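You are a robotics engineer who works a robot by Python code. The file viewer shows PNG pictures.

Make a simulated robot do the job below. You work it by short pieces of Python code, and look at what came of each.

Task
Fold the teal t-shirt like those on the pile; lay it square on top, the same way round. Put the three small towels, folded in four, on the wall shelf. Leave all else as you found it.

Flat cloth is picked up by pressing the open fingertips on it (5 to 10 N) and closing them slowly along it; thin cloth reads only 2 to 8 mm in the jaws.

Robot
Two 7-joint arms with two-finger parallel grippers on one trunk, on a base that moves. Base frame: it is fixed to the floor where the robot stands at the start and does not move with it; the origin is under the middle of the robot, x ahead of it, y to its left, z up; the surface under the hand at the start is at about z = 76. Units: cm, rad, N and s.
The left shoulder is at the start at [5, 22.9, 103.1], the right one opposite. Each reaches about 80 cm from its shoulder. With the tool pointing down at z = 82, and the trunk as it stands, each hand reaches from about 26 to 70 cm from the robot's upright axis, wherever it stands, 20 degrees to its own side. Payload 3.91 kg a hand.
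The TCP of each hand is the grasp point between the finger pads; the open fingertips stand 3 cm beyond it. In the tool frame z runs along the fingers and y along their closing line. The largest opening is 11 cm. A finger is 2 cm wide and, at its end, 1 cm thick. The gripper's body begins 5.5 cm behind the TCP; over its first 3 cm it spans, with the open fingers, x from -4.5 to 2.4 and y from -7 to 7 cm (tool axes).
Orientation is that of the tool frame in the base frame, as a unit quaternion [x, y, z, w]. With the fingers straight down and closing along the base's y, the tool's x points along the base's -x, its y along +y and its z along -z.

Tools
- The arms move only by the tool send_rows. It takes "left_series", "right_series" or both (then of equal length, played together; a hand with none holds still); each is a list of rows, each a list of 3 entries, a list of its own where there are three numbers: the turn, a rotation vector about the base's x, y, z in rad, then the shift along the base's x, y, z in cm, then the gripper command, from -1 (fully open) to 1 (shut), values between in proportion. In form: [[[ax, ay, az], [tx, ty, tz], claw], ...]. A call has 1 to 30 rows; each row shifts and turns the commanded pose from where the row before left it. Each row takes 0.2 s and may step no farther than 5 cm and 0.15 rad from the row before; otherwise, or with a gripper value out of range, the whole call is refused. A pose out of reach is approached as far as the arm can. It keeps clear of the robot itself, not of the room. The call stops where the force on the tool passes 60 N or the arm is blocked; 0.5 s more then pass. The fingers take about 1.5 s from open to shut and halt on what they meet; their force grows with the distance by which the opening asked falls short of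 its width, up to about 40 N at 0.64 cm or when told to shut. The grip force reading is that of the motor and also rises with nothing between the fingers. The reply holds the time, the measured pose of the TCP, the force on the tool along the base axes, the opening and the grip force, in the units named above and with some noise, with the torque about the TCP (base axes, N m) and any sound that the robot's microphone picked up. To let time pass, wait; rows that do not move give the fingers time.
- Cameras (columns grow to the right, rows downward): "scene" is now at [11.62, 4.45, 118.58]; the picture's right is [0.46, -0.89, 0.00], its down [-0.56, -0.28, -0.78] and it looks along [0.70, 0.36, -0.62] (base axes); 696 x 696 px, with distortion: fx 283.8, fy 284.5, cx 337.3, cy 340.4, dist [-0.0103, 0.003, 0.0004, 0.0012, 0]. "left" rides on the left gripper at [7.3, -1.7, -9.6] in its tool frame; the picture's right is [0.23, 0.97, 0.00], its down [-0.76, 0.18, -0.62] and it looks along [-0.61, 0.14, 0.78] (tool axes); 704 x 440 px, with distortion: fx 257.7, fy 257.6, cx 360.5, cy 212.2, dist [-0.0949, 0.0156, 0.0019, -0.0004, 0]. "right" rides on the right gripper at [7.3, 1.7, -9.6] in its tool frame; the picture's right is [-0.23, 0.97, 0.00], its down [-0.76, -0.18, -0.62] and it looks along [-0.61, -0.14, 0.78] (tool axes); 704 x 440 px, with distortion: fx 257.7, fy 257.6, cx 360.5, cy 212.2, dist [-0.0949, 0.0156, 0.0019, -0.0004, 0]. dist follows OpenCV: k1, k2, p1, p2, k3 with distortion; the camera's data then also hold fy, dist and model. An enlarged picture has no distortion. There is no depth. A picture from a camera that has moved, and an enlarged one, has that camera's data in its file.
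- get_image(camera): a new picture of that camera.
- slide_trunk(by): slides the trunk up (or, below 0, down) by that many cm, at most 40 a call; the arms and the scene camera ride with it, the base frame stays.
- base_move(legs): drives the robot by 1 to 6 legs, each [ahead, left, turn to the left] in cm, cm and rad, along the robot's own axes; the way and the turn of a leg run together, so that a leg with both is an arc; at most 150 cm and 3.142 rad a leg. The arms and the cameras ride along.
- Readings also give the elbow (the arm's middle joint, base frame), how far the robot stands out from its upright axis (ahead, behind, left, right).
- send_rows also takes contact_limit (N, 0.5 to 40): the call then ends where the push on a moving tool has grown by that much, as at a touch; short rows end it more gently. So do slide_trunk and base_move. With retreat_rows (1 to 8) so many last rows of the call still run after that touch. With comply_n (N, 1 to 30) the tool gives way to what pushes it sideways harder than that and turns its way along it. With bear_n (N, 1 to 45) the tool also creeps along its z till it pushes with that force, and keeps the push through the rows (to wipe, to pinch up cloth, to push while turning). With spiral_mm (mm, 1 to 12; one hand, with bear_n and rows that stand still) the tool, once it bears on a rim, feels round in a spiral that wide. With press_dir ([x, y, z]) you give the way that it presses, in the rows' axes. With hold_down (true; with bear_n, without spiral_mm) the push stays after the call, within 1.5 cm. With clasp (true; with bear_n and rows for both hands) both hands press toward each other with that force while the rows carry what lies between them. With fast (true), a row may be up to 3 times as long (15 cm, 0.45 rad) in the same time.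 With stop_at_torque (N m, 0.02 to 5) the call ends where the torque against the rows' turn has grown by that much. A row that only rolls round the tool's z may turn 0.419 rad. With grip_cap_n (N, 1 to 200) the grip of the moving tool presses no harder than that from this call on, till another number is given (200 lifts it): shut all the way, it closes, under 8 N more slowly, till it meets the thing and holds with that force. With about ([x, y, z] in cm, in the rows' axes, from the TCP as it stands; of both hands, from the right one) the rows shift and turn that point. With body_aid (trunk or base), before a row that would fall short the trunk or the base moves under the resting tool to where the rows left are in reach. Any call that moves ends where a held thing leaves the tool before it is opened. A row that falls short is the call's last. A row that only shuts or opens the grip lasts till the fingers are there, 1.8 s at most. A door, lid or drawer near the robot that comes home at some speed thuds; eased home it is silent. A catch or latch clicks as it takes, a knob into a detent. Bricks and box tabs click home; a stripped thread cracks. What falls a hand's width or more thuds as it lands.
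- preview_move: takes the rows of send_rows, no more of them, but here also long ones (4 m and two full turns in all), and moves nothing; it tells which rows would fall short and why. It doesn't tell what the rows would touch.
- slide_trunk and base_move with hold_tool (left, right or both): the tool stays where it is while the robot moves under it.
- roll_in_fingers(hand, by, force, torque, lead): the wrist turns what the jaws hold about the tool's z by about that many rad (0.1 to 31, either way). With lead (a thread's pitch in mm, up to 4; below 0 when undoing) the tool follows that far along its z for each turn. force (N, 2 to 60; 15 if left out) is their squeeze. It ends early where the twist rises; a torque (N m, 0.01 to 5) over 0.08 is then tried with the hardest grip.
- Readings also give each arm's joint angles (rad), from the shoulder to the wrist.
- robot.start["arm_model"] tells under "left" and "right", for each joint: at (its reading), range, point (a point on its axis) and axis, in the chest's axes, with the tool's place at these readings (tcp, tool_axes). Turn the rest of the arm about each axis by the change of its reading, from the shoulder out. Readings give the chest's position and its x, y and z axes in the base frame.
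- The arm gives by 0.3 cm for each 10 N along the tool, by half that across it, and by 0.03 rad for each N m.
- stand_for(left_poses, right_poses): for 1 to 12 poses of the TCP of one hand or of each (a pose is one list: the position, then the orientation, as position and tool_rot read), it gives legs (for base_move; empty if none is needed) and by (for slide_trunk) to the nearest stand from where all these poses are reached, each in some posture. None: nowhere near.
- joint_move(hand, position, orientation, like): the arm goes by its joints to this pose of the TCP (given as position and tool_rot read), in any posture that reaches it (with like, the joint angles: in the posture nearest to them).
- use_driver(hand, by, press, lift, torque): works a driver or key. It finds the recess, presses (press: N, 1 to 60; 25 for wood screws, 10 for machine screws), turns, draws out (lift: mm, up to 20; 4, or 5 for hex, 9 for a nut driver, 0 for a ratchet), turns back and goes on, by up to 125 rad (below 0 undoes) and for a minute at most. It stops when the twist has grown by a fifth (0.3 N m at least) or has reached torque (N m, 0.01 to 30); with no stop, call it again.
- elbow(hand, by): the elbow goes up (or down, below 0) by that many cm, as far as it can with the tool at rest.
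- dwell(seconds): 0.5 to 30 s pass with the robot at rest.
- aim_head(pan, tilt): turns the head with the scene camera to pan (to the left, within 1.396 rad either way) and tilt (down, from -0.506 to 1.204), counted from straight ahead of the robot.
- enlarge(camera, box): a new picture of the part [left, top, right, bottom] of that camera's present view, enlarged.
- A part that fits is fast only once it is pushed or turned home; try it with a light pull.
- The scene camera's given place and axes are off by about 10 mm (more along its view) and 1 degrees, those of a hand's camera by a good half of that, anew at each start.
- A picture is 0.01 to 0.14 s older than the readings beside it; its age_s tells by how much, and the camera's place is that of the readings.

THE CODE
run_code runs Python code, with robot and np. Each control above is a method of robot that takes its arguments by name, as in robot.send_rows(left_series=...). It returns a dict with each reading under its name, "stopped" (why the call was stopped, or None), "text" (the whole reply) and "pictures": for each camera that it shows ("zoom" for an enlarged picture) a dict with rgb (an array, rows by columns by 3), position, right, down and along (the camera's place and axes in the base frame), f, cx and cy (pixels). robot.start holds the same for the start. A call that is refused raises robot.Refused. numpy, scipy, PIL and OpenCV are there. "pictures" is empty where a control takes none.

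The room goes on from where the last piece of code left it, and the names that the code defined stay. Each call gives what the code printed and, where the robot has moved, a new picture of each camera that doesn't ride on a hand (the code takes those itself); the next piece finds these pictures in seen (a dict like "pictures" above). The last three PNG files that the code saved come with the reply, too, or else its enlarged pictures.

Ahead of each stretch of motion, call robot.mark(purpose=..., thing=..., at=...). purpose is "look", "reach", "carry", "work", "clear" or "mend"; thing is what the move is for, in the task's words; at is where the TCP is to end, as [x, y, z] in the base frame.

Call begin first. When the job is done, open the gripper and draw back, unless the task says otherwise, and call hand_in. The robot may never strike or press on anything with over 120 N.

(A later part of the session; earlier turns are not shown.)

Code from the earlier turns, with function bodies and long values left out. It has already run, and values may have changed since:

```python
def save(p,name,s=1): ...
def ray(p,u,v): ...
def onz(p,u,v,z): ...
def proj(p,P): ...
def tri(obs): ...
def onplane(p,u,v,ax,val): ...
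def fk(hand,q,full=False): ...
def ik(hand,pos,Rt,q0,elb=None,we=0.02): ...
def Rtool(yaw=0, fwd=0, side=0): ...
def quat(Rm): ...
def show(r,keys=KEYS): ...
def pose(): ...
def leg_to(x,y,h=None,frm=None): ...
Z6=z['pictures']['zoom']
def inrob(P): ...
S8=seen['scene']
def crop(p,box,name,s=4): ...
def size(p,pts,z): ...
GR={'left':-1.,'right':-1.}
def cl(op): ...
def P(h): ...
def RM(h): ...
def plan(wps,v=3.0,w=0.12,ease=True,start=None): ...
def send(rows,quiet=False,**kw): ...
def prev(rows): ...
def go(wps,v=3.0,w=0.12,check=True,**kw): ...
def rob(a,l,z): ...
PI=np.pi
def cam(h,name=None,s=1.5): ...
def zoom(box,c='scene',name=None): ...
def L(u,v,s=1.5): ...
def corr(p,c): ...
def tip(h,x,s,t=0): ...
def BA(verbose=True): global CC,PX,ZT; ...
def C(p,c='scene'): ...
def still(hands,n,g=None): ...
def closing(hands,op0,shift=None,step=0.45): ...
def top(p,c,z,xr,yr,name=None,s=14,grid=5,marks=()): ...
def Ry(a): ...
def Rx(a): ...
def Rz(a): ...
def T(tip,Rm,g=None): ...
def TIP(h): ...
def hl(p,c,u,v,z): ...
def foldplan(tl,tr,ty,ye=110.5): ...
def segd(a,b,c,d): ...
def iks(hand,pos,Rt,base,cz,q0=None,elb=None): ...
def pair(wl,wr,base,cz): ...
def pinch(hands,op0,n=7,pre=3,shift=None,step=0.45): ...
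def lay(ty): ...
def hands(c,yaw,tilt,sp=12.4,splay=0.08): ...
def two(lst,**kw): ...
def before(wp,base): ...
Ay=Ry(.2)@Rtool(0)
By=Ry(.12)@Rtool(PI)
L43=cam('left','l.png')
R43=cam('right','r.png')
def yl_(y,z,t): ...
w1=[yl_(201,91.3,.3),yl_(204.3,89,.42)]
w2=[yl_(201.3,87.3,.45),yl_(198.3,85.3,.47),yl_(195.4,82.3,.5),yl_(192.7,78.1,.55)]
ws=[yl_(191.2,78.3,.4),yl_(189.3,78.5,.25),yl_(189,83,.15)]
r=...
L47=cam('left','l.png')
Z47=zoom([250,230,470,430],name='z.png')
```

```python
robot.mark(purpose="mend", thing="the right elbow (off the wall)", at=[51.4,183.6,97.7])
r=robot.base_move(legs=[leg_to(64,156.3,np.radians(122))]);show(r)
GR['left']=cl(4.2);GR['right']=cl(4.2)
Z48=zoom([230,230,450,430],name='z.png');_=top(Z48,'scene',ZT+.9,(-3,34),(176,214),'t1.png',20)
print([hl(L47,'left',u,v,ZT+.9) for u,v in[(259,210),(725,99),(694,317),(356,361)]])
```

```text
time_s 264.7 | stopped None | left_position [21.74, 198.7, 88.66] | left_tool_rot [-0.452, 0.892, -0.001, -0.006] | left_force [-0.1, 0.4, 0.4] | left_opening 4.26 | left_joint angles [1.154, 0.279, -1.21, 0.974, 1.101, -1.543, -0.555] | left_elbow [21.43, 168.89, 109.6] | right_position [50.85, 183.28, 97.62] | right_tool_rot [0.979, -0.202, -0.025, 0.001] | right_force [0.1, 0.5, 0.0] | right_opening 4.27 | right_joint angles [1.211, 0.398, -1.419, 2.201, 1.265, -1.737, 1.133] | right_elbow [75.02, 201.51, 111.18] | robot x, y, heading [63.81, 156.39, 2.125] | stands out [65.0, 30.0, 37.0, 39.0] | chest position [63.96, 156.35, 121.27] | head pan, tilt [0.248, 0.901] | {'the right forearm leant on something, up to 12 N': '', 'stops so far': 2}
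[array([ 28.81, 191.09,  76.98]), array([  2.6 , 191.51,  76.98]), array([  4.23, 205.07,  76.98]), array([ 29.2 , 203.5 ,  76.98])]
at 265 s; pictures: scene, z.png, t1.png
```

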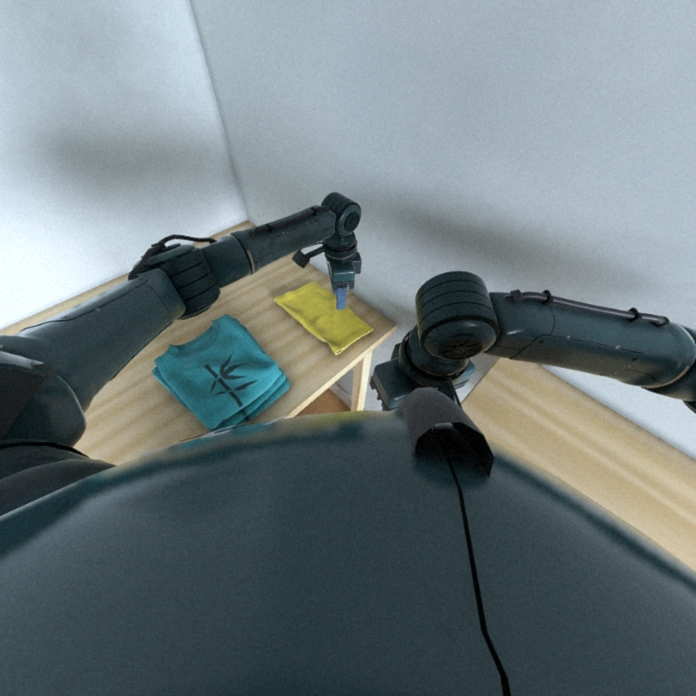

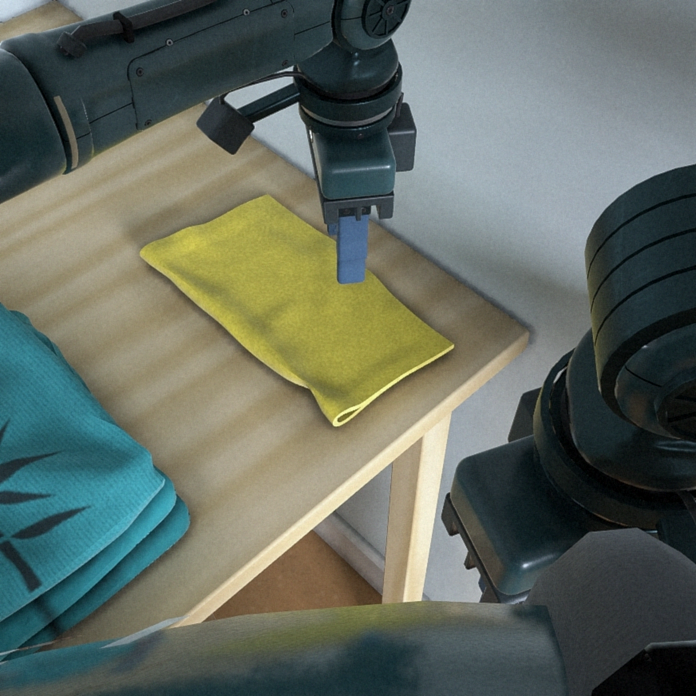

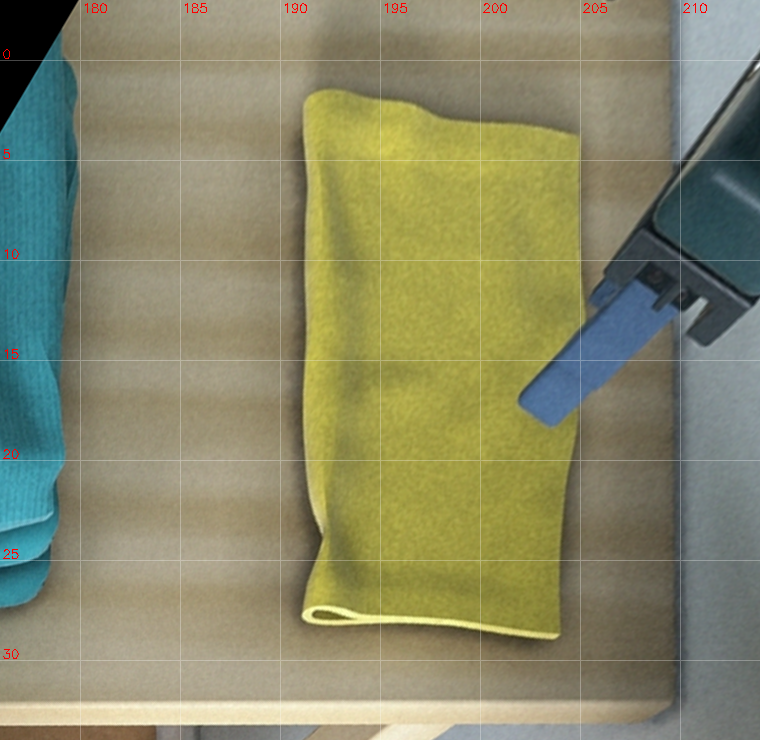

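```python
robot.mark(purpose="reach", thing="the half-folded yellow towel's middle", at=[15.9,197.4,79.8])
Ap=Rtool(PI/2-.06)
r=go({'left':[T([16.3,197.4,81],Ap,cl(4.8)),T([15.95,197.4,77.6],Ap,cl(4.8))]},v=[2.5,1.3])
r=send(still(['left'],5),bear_n=8)
robot.mark(purpose="work", thing="the yellow towel (fold in four)", at=[15.9,196,86])
r=send(closing(['left'],4.8),bear_n=8)
L49=cam('left','l0.png')
if r['left_opening']>0.1:
    r=go({'left':[T(TIP('left')+[0,0,5],Ap)]},v=1,check=False)
L50=cam('left','l.png');Z50=zoom([230,230,450,430],name='z.png')
```

```text
preview 9 rows: every row is in reach
time_s 266.9 | stopped None | left_position [15.97, 197.36, 80.61] | left_force [-0.2, 0.3, 0.4] | left_opening 4.86 | left_elbow [23.42, 169.29, 107.21] | right_position [50.84, 183.27, 97.61] | right_force [0.1, 0.6, 0.2] | right_opening 4.27 | right_elbow [74.99, 201.4, 111.2] | {"left joints allow a turn about the tool's z of": [2.793, -3.316], 'stops so far': 2}
time_s 268.1 | stopped None | left_position [15.93, 197.45, 79.63] | left_force [0.9, -0.3, 6.7] | left_opening 4.75 | left_elbow [24.13, 169.82, 107.11] | right_position [50.88, 183.24, 97.62] | right_force [0.1, 0.6, -0.1] | right_opening 4.27 | right_elbow [74.99, 201.4, 111.2] | {'left_mean force': [-0.42, 0.31, 2.33], 'right_mean force': [0.09, 0.52, 0.0], "left joints allow a turn about the tool's z of": [2.618, -3.316], 'stops so far': 2}
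time_s 270.8 | stopped None | left_position [15.9, 197.48, 79.67] | left_force [-0.7, -0.8, 8.3] | left_opening 0.85 | left_elbow [24.13, 169.82, 107.11] | right_position [50.89, 183.24, 97.64] | right_force [0.1, 0.6, 0.1] | right_opening 4.27 | right_elbow [74.99, 201.4, 111.2] | {'left_mean force': [-0.35, -0.11, 7.96], 'right_mean force': [0.07, 0.52, -0.02], "left joints allow a turn about the tool's z of": [2.618, -3.316], 'stops so far': 2}
time_s 272.6 | stopped None | left_position [15.88, 197.37, 84.26] | left_force [-0.3, 0.5, -0.1] | left_opening 0.8 | left_elbow [21.81, 168.31, 108.1] | right_position [50.85, 183.27, 97.62] | right_force [0.0, 0.6, -0.1] | right_opening 4.27 | right_elbow [74.99, 201.4, 111.2] | {"left joints allow a turn about the tool's z of": [2.793, -3.316], 'stops so far': 2}
at 273 s; pictures: scene, l0.png, l.png, z.png
```

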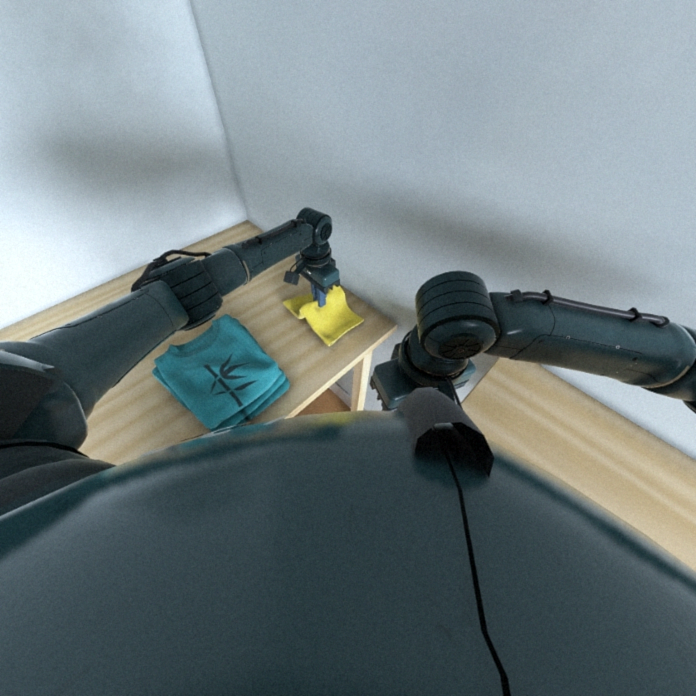

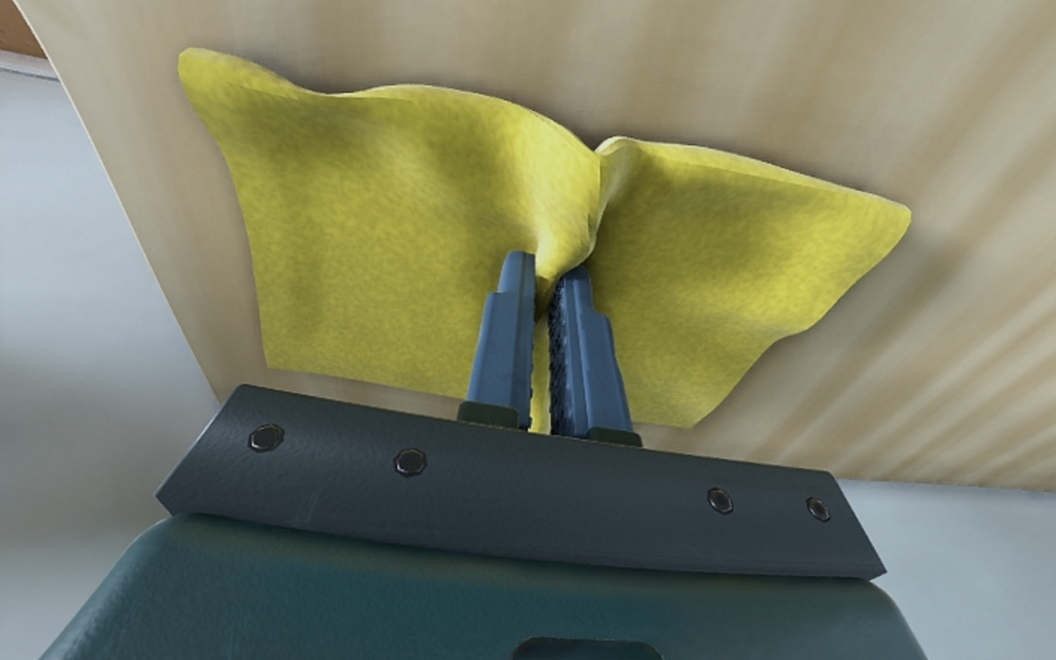

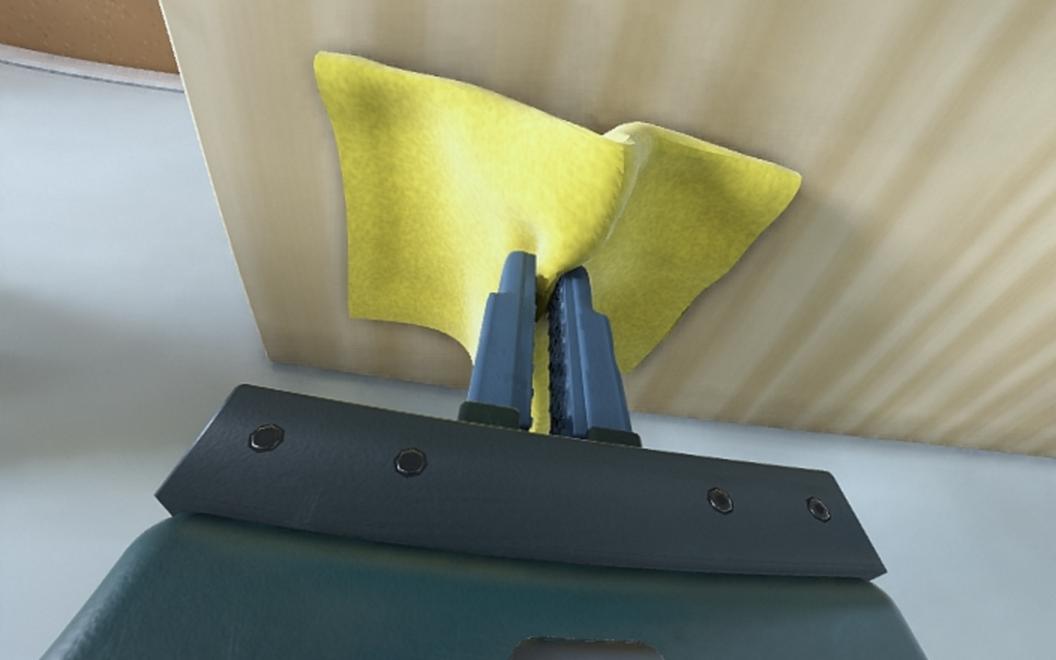

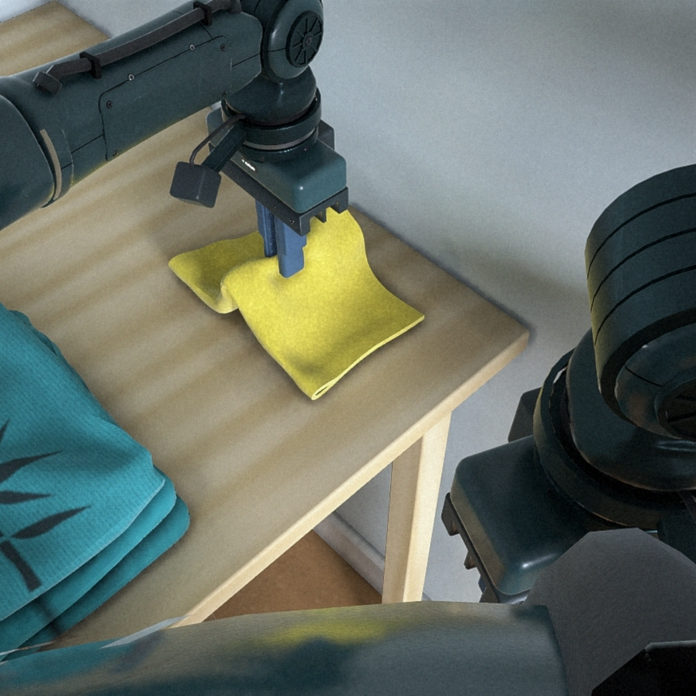

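```python
robot.mark(purpose="carry", thing="the yellow towel", at=[65,200,104])
base=[77,157,np.radians(90)]
w=before(T([62,198,103],Rx(.2)@Rtool(0)),base);print(w[0])
r=go({'left':[T([16.5,196.5,91],Ap),T([22,190,101],Rtool(1.1)),w]},v=[1.6,2.2,2.2],w=.1)
L51=cam('left','l.png');Z51=zoom([220,130,440,330],name='z.png');R51=cam('right','r.png')
```

```text
[ 29.8  182.83 105.94]
preview 19 rows: every row is in reach
time_s 277.0 | stopped None | left_position [29.81, 182.8, 105.86] | left_force [-0.3, 0.5, 0.0] | left_opening 0.78 | left_elbow [12.5, 157.88, 116.79] | right_position [50.84, 183.28, 97.61] | right_force [0.0, 0.3, -0.1] | right_opening 4.27 | right_elbow [74.99, 201.4, 111.2] | {"left joints allow a turn about the tool's z of": [2.618, -3.316], 'stops so far': 2}
at 278 s; pictures: scene, l.png, z.png, r.png
```

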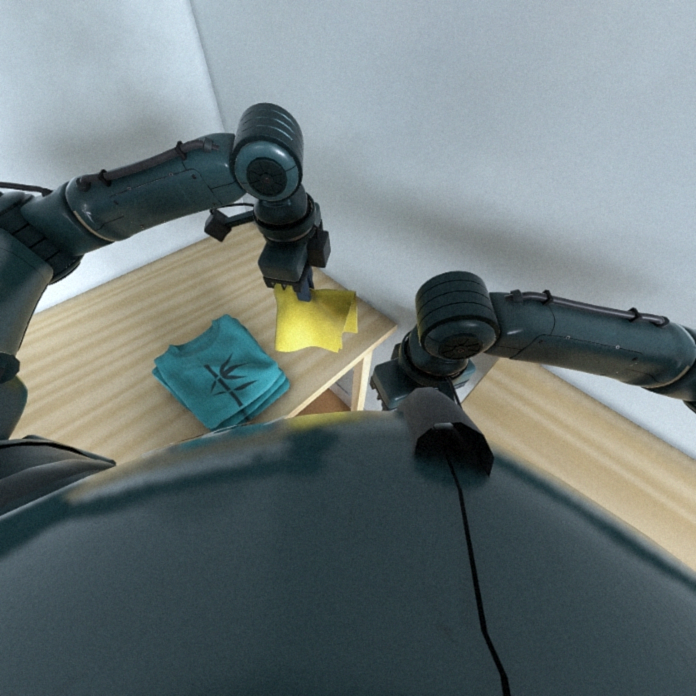

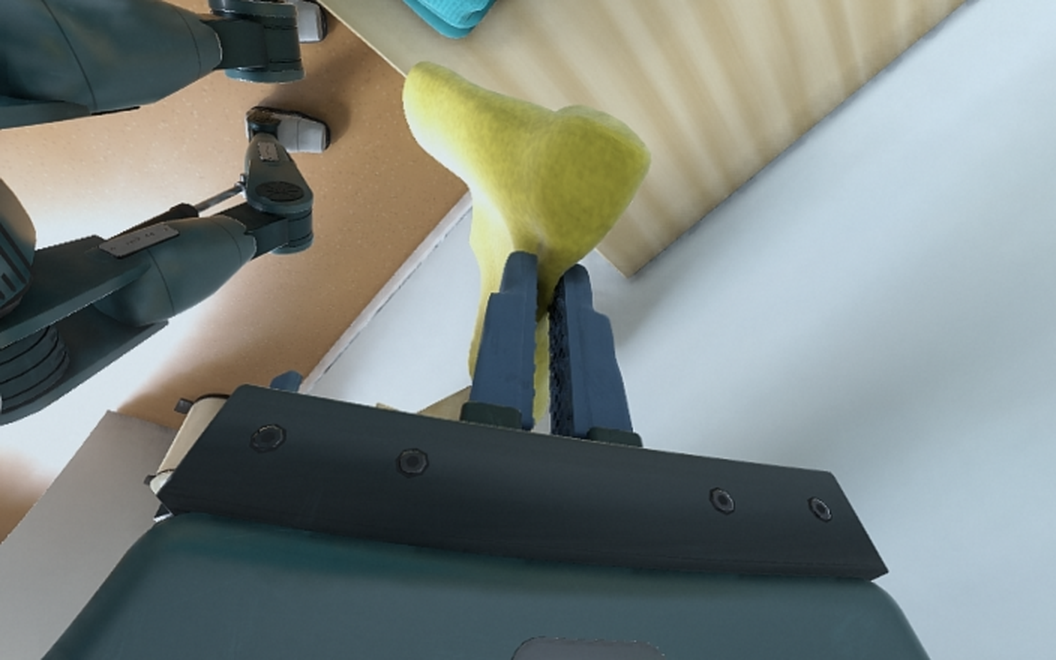

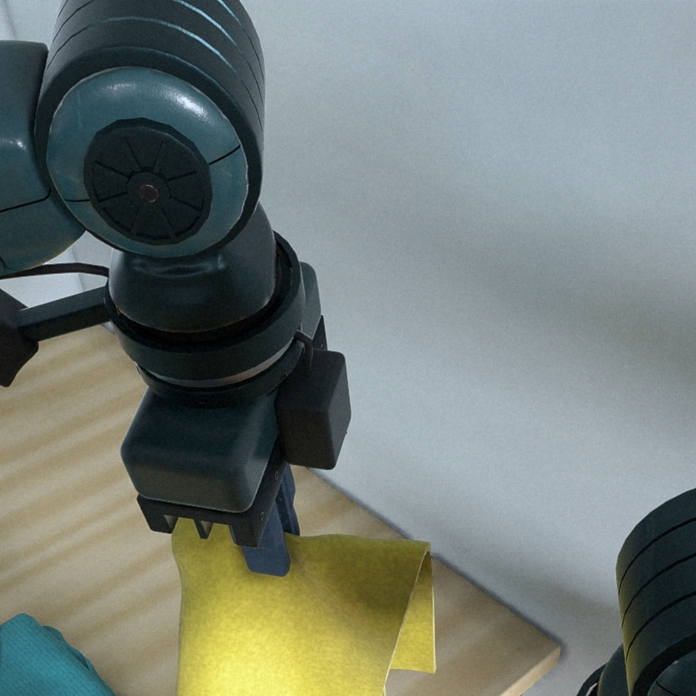

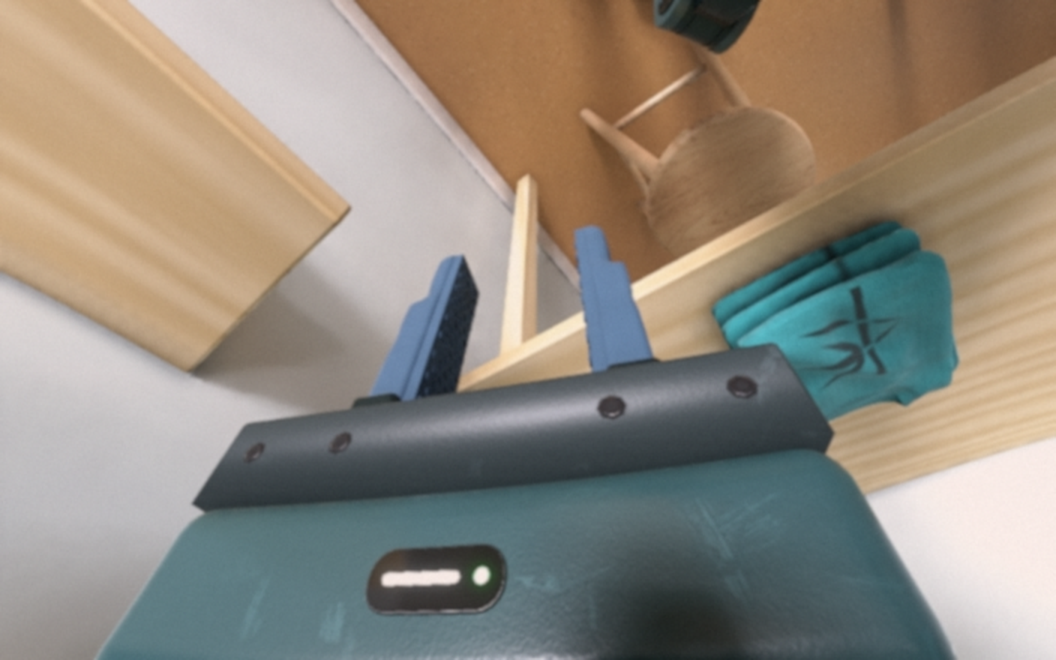

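```python
print('stool right foot now',hl(R51,'right',583,111,0),'before',onz(C(S8),399,442,0),'table leg',hl(R51,'right',526,176,0),onz(C(S8),441,434,0))
S51=seen['scene']
print('shelf',tri([(C(R51,'right'),*L(349,207)),(C(S8),503,363),(C(Z6),486,268)]),tri([(C(R51,'right'),*L(190,371)),(C(S8),586,363),(C(S51),501,354)]))
r=robot.base_move(legs=[leg_to(*base)]);show(r)
r=go({'right':[T([100,186,98],Rtool(PI/2+.5))]},v=3.5)
r=robot.aim_head(pan=0.1,tilt=0.85)
```

```text
stool right foot now [ 30.74 181.36   0.  ] before [ 32.73 182.31   0.  ] table leg [ 25.81 203.66   0.  ] [ 27.77 205.41   0.  ]
shelf (array([ 55.95, 191.37,  88.69]), [0.4420627761029592, 0.3440453918283244, 0.660824557643315]) (array([ 56.06, 209.85,  89.54]), [0.3386519590008878, 0.8307371417985934, 1.0669684498392031])
time_s 280.0 | stopped None | left_position [62.07, 197.52, 105.87] | left_tool_rot [0.002, 0.995, 0.099, -0.001] | left_force [0.1, 0.6, -0.2] | left_opening 0.77 | left_joint angles [1.351, 0.761, -1.208, 2.14, 1.349, -1.785, -0.271] | left_elbow [34.19, 185.47, 116.79] | right_position [80.15, 186.78, 97.61] | right_tool_rot [0.886, -0.463, -0.025, -0.006] | right_force [0.4, 0.1, -0.1] | right_opening 4.27 | right_joint angles [1.211, 0.398, -1.419, 2.201, 1.265, -1.737, 1.133] | right_elbow [110.28, 189.4, 111.21] | robot x, y, heading [76.94, 157.05, 1.566] | stands out [45.0, 30.0, 50.0, 39.0] | chest position [77.06, 157.0, 121.25] | head pan, tilt [0.248, 0.901] | {'stops so far': 2}
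preview 7 rows: every row is in reach
time_s 281.9 | stopped None | left_position [62.08, 197.52, 105.86] | left_force [0.0, 0.6, -0.1] | left_opening 0.77 | left_elbow [34.3, 185.5, 116.8] | right_position [100.03, 185.97, 101.01] | right_force [0.4, 0.5, -0.2] | right_opening 4.27 | right_elbow [127.81, 174.91, 116.79] | {"right joints allow a turn about the tool's z of": [2.269, -3.665], 'stops so far': 2}
at 283 s; pictures: scene
```

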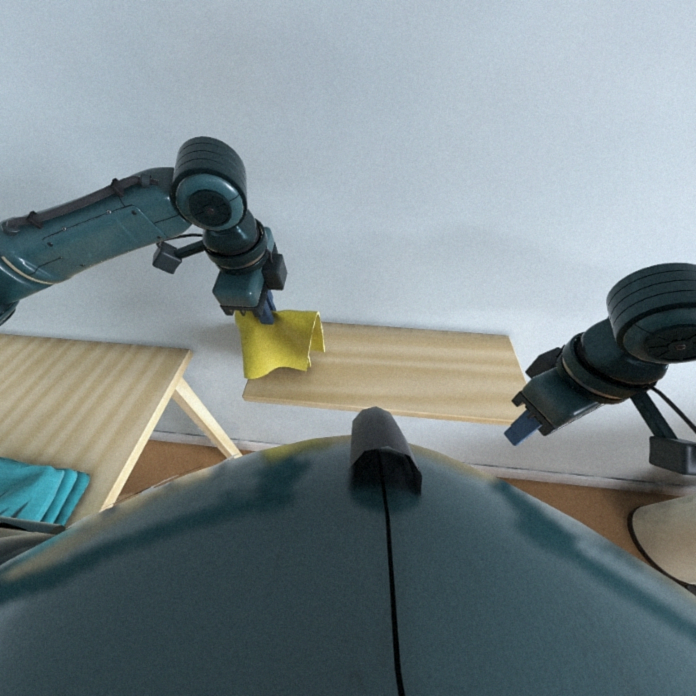

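```python
S52=seen['scene'];Z52=zoom([220,270,380,430],name='z.png');L52=cam('left','l.png');R52=cam('right','r.png')
Sc=C(S52)
print('FL',tri([(Sc,243,394),(C(R51,'right'),*L(349,207)),(C(S8),503,363)]))
for z_ in(88.3,88.8):print(z_,[onz(Sc,u,v,z_) for u,v in[(243,394),(509,335),(500,421),(330,323)]])
```

```text
FL (array([ 55.92, 191.45,  88.65]), [0.7213495537827156, 0.47729492044860816, 0.37605010483918144])
88.3 [array([ 56.05, 192.33,  88.3 ]), array([109.23, 212.57,  88.3 ]), array([102.06, 191.91,  88.3 ]), array([ 69.91, 211.99,  88.3 ])]
88.8 [array([ 56.27, 192.07,  88.8 ]), array([108.87, 212.09,  88.8 ]), array([101.78, 191.65,  88.8 ]), array([ 69.97, 211.51,  88.8 ])]
at 283 s; pictures: z.png, l.png, r.png
```

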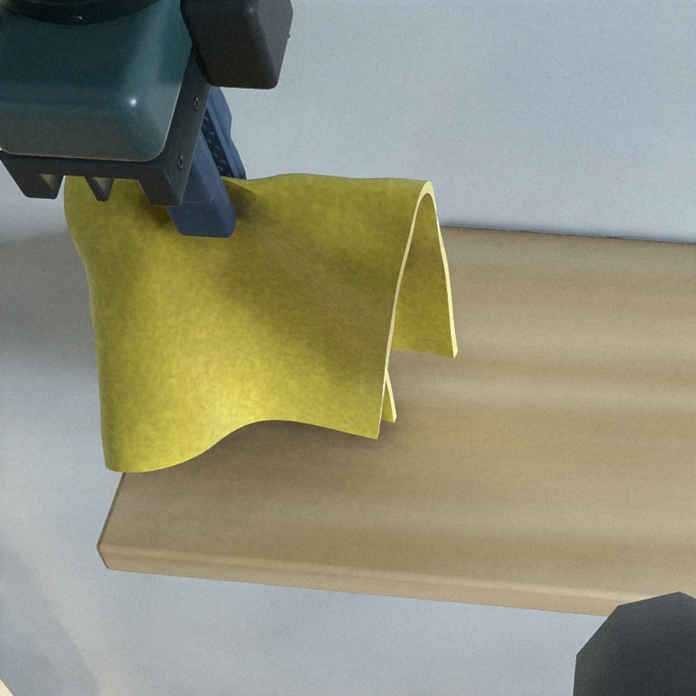

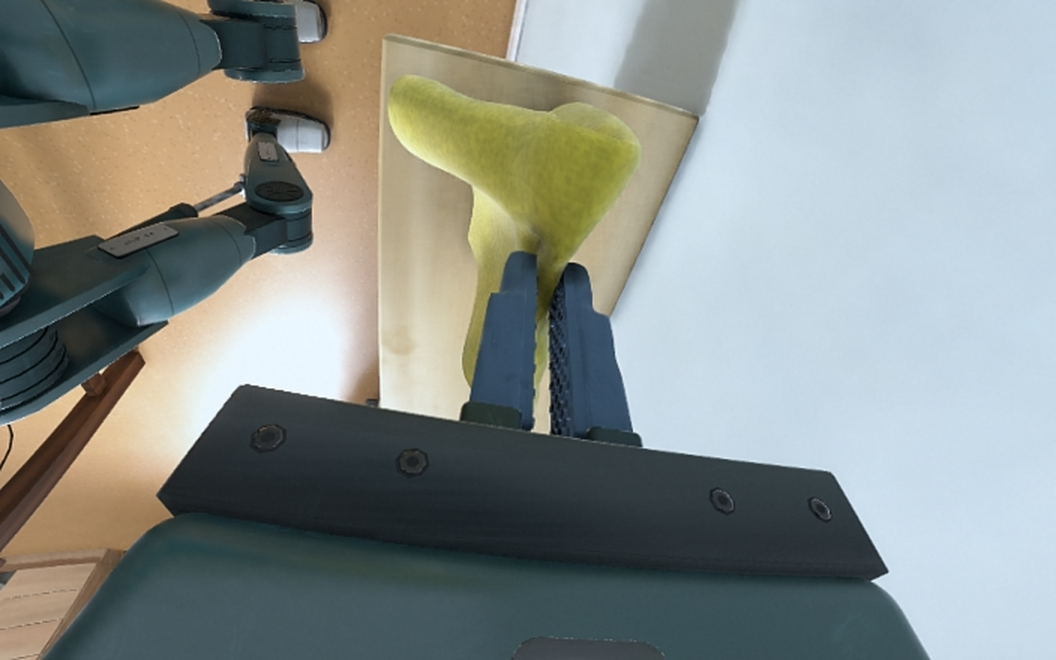

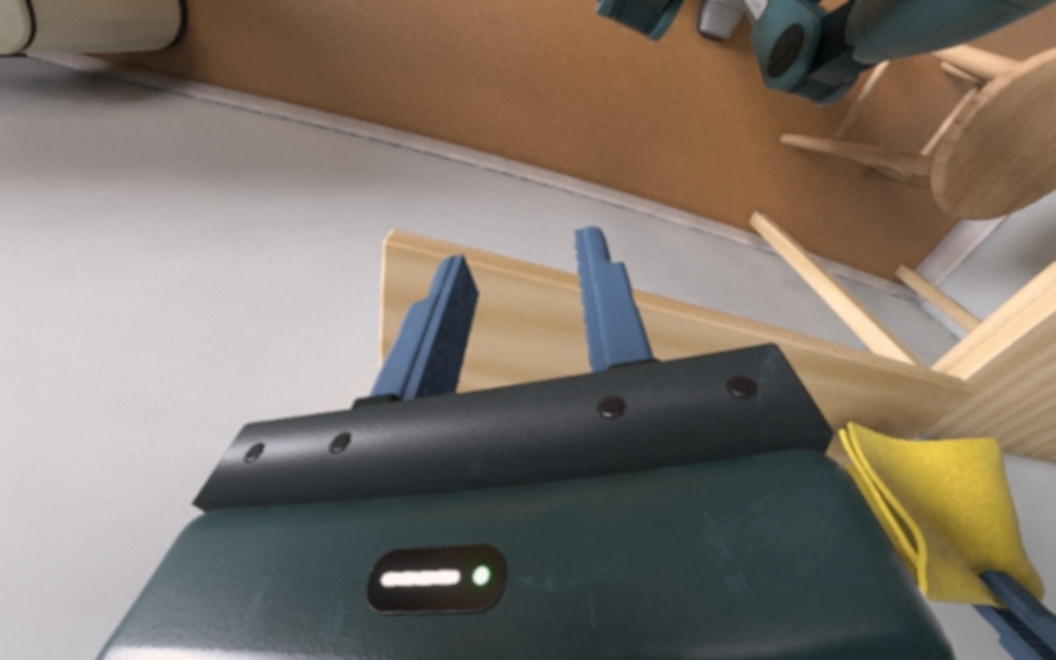

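```python
Zc,Lc,Rc=C(Z52),C(L52,'left'),C(R52,'right')
print('nearL',tri([(Zc,115,468),(Lc,*L(402,92)),(Rc,*L(993,440))]));print('nearR',tri([(Zc,378,437),(Rc,*L(849,424))]),'inner',tri([(Zc,394,421),(Rc,*L(839,431))]));print('topR',tri([(Zc,429,182),(Rc,*L(925,597))]),TIP('left'))
print('shelf FL',tri([(Zc,97,545),(Lc,*L(388,38))]),'BL',hl(L52,'left',698,117,88.6),'FR',hl(R52,'right',386,240,88.6))
def sh_(x,y,z,t): return T([x,y,z],Rx(t)@Rtool(0))
r=go({'left':[sh_(65,202,102.5,.55),sh_(65.3,203.5,101.5,.85)]},v=1.5,w=.08)
Z53=zoom([220,270,380,430],name='z.png');L53=cam('left','l.png');R53=cam('right','r.png')
```

```text
nearL (array([ 58.4 , 192.45,  94.96]), [0.49430466704998755, 0.1515285763642417, 0.6155584319058877])
nearR (array([ 67.55, 197.24,  91.4 ]), [0.4798609617911776, 0.47986096179118626]) inner (array([ 68.15, 198.03,  91.63]), [0.5284442631667481, 0.5284442631668427])
topR (array([ 70.14, 198.54, 104.96]), [0.0850923050324311, 0.08509230503240921]) [ 62.07 198.11 102.92]
shelf FL (array([ 56.74, 191.1 ,  90.06]), [0.02505397531759552, 0.025053975317554877]) BL [ 56.95 210.97  88.6 ] FR [108.   192.18  88.6 ]
preview 10 rows: every row is in reach
time_s 285.2 | stopped None | left_position [65.36, 201.23, 103.5] | left_force [0.0, 0.4, 0.2] | left_opening 0.74 | left_elbow [35.29, 185.6, 113.61] | right_position [100.0, 185.98, 101.0] | right_force [0.0, 0.2, 0.2] | right_opening 4.27 | right_elbow [127.81, 174.91, 116.79] | {"left joints allow a turn about the tool's z of": [3.84, -4.189], 'stops so far': 2}
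at 286 s; pictures: scene, z.png, l.png, r.png
```

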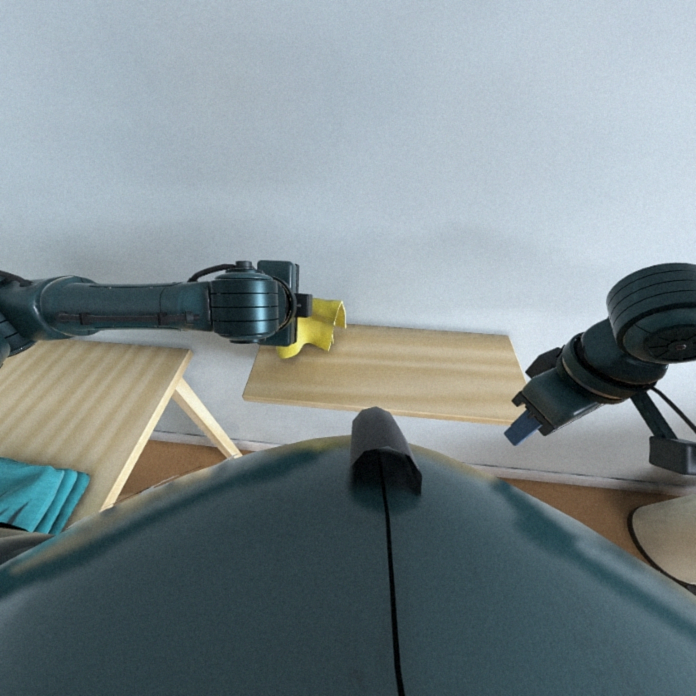

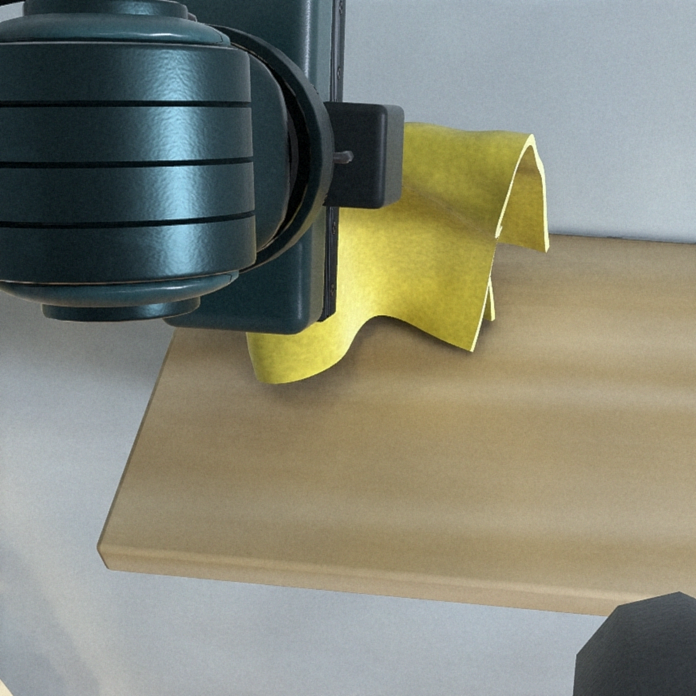

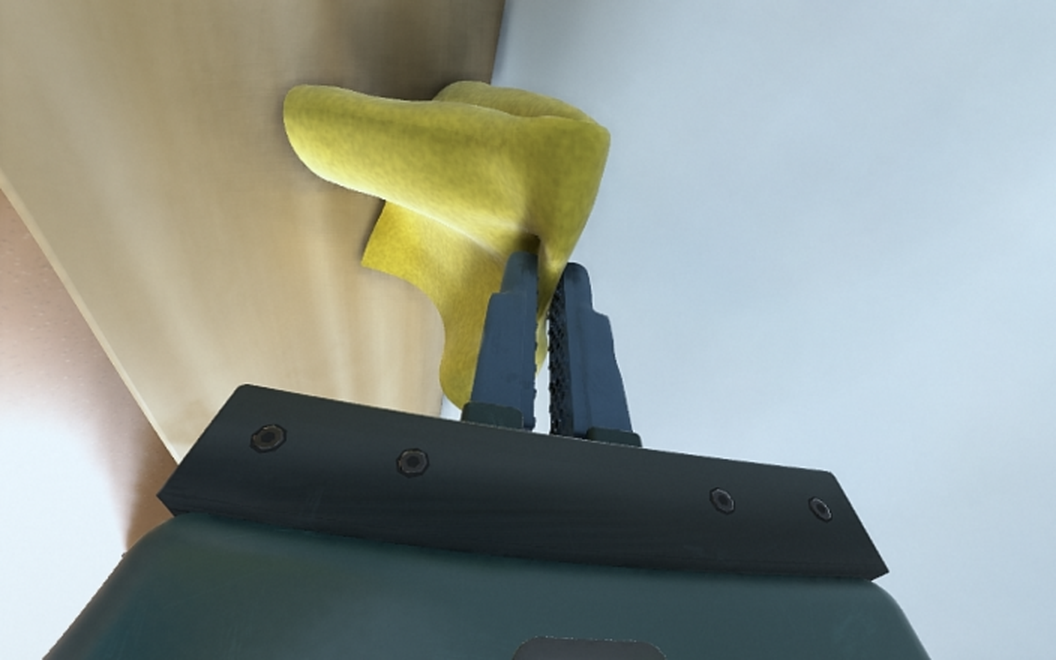

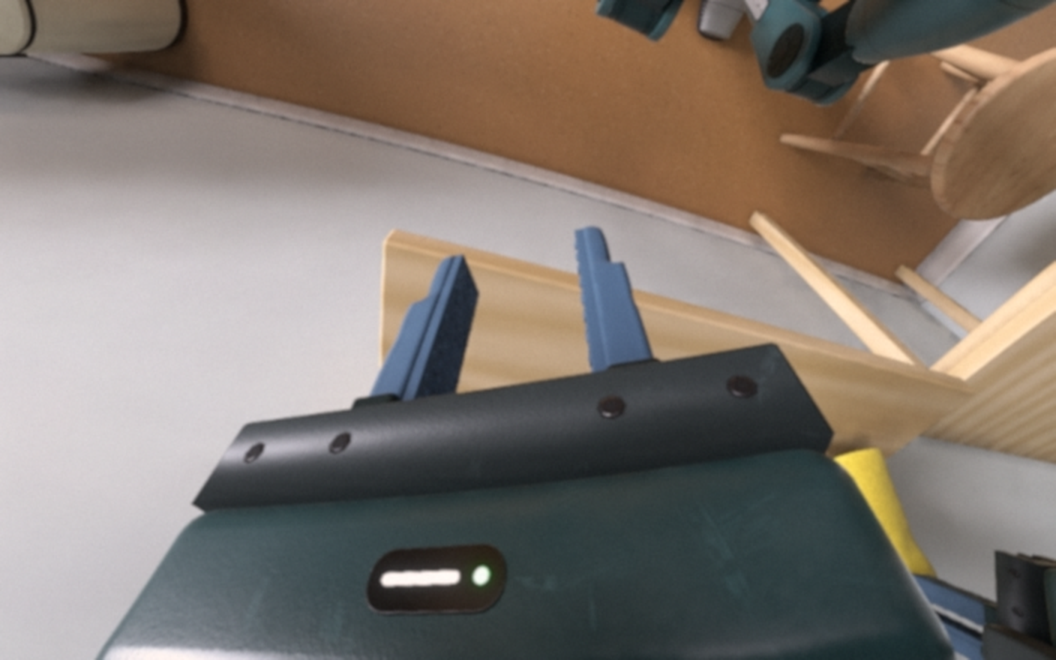

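```python
robot.mark(purpose="carry", thing="the yellow towel (lay it on the shelf)", at=[65.3,192.8,92.4])
a=[sh_(65.3,207.3,101,.85),sh_(65.3,206.5,99.6,.87),sh_(65.3,202.8,98.7,.9),sh_(65.3,199.3,96.4,.93)]
b=[sh_(65.3,196.8,93.4,.97),sh_(65.3,195.2,90.7,1.0)]
if prev(plan({'left':a+b},v=1.2)):
    r=go({'left':a},v=1.1,check=False)
    Z54=zoom([220,270,380,430],name='z.png');L54=cam('left','l.png')
```

```text
preview 19 rows: every row is in reach
time_s 288.7 | stopped None | left_position [65.27, 196.85, 98.2] | left_force [0.0, 0.7, 0.3] | left_opening 0.74 | left_elbow [35.39, 184.11, 109.8] | right_position [100.01, 185.98, 101.0] | right_force [0.5, 0.2, 0.0] | right_opening 4.27 | right_elbow [127.79, 175.0, 116.68] | {"left joints allow a turn about the tool's z of": [4.014, -4.189], 'stops so far': 2}
at 289 s; pictures: scene, z.png, l.png
```

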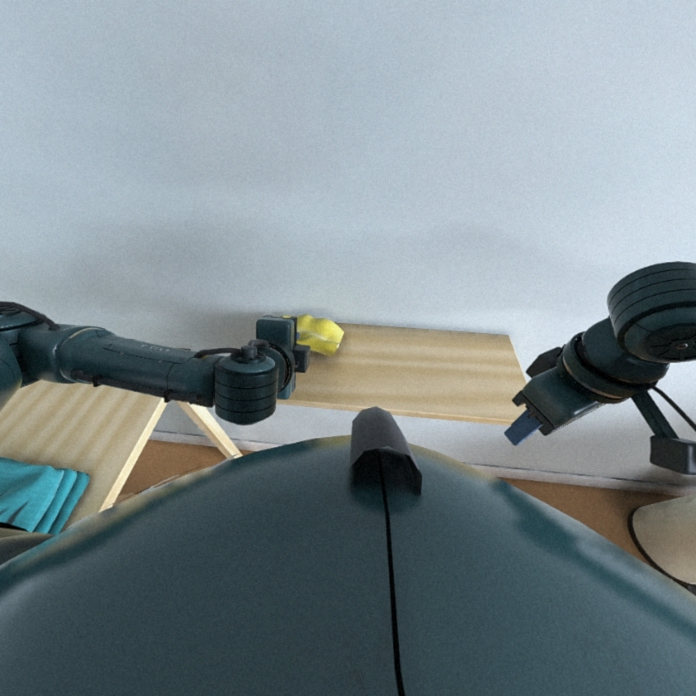

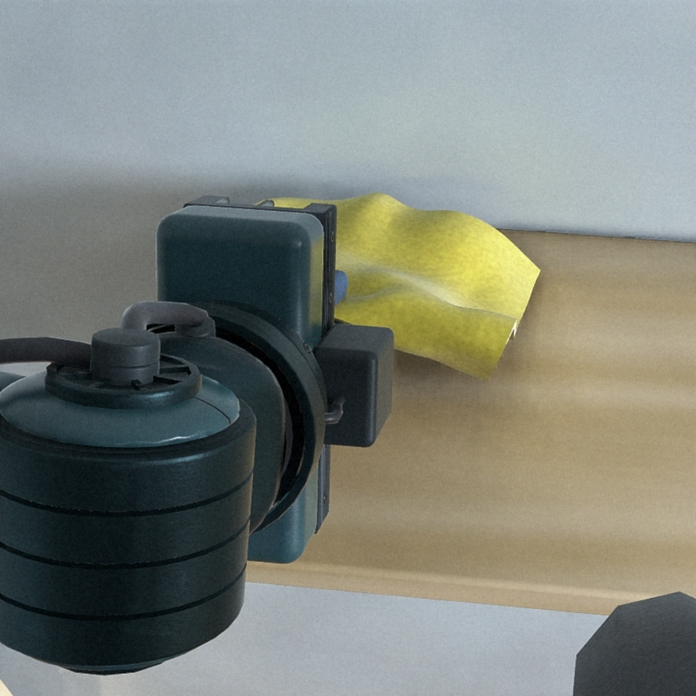

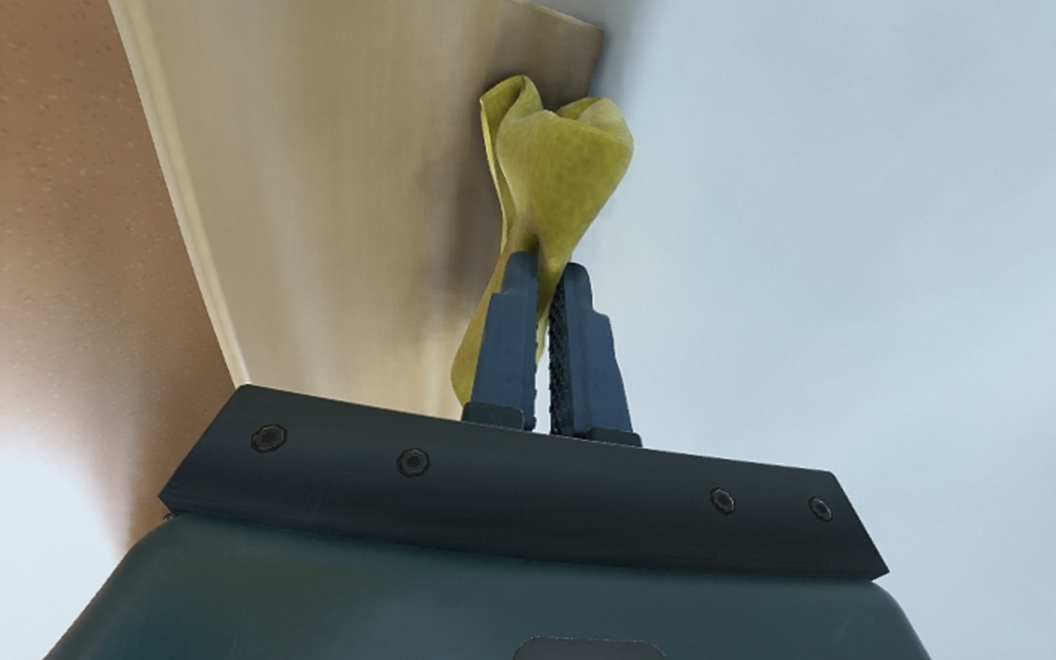

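```python
print('edge',hl(L54,'left',480,97,88.9),hl(L54,'left',500,250,88.9))
b=[sh_(65.3,196.3,93.6,.97),sh_(65.3,194.6,90.8,1.0)]
r=go({'left':b},v=1.1)
Z55=zoom([220,290,380,450],name='z.png');L55=cam('left','l.png');R55=cam('right','r.png')
```

```text
edge [ 61.05 202.7   88.9 ] [ 70.21 206.52  88.9 ]
preview 8 rows: every row is in reach
time_s 290.5 | stopped None | left_position [65.27, 192.3, 92.84] | left_force [-2.0, 3.1, 12.4] | left_opening 0.71 | left_elbow [35.89, 182.02, 105.91] | right_position [100.0, 185.96, 101.02] | right_force [0.5, 0.3, 0.0] | right_opening 4.27 | right_elbow [127.8, 175.0, 116.8] | {"left joints allow a turn about the tool's z of": [4.014, -3.665], 'stops so far': 2}
at 291 s; pictures: scene, z.png, l.png, r.png
```

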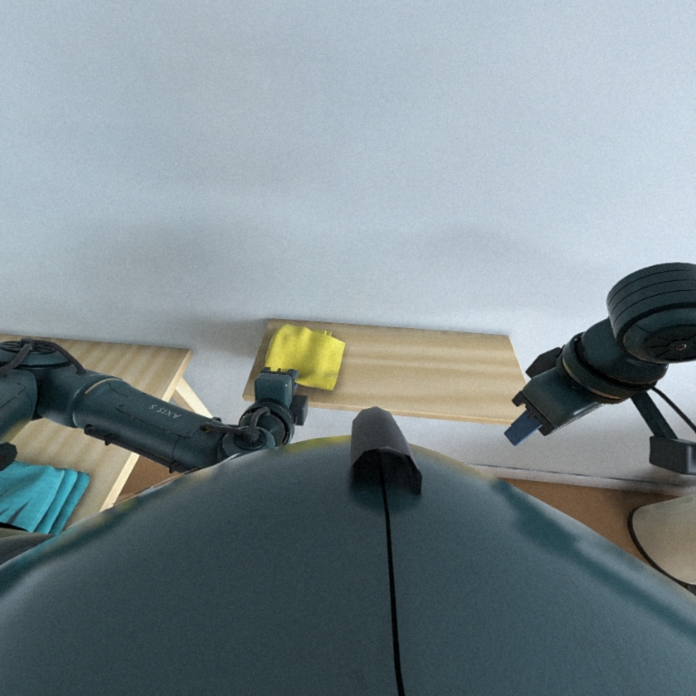

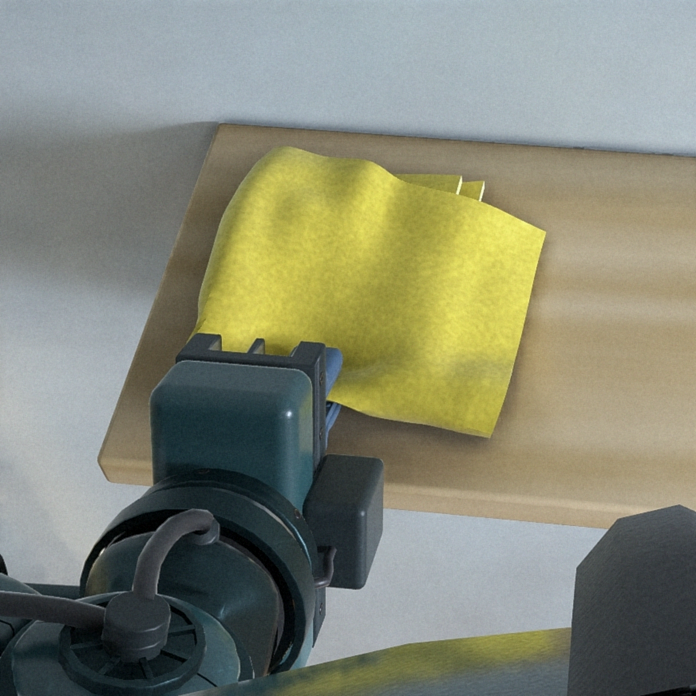

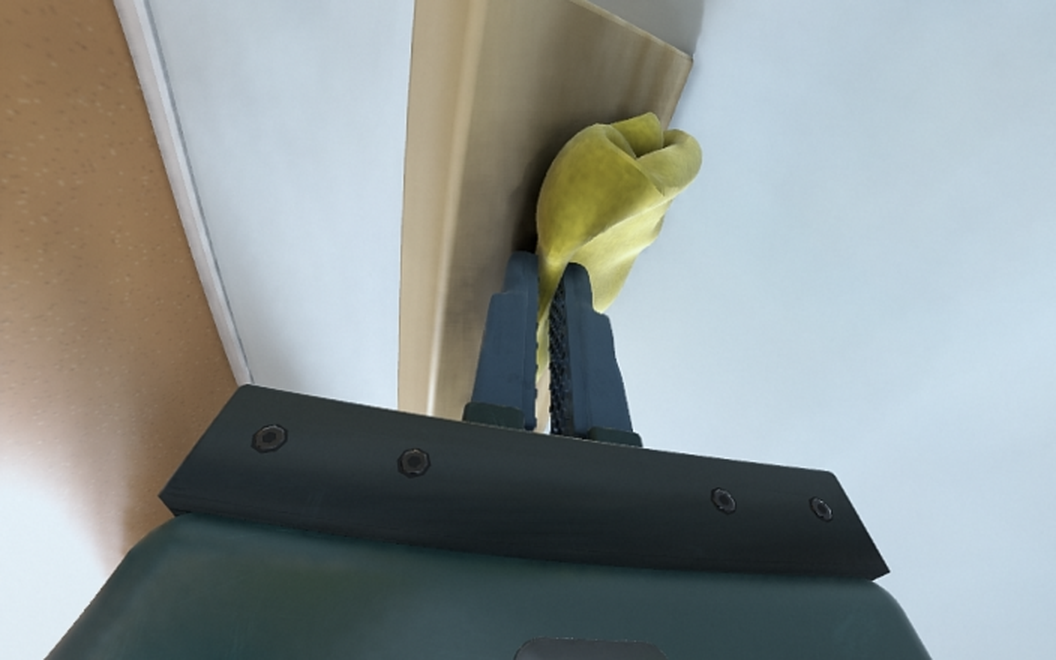

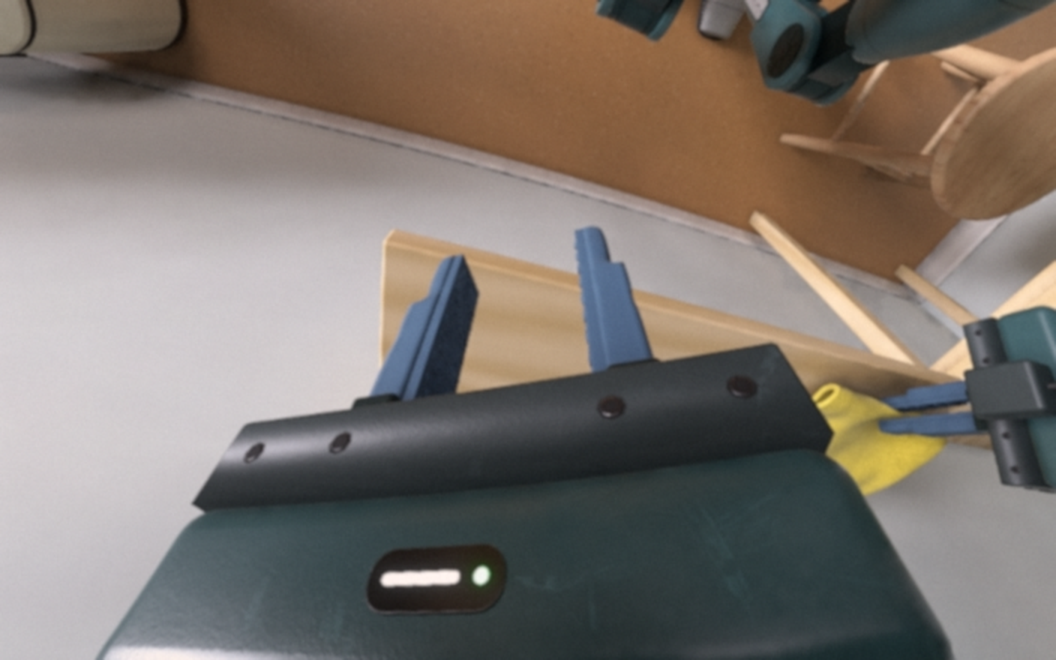

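```python
ZS=90.05
robot.mark(purpose="clear", thing="the yellow towel on the shelf", at=[64,186,100])
r=send({'left':[[[0,0,0],[0,0,0.5],GR['left']],[[0,0,0],[0,0,0.45],cl(2.0)],[[0,0,0],[0,0,0.05],cl(2.0)]]},quiet=True)
r=go({'left':[(P('left')+[0,-2,0],None,None),(P('left')+[0,-4,0.8],None,None),T([63,192,99],Rx(.45)@Rtool(0),cl(4))]},v=[.8,.8,2])
Z56=zoom([220,290,380,450],name='z.png');L56=cam('left','l.png');_=top(Z56,'scene',ZS+1.6,(50,82),(186,216),'t1.png',22)
```

```text
preview 11 rows: left hand would fall short: row 5, 6, 7, 8, 9, 10, 11 (row 5: the arm would meet the robot's body; short by 0.6 cm and 0.0 rad; the last pose is in reach with the trunk moved by 5.0 cm; with body_aid the robot looks for a place from which the rows are in reach)
Traceback (most recent call last):
  File "code96", line 5, in <module>
    r=go({'left':[(P('left')+[0,-2,0],None,None),(P('left')+[0,-4,0.8],None,None),T([63,192,99],Rx(.45)@Rtool(0),cl(4))]},v=[.8,.8,2])
  File "code28", line 60, in go
    if check and not prev(rows): raise RuntimeError('not in reach')
                                 ^^^^^^^^^^^^^^^^^^^^^^^^^^^^^^^^^^
RuntimeError: not in reach
at 292 s; pictures: scene
```

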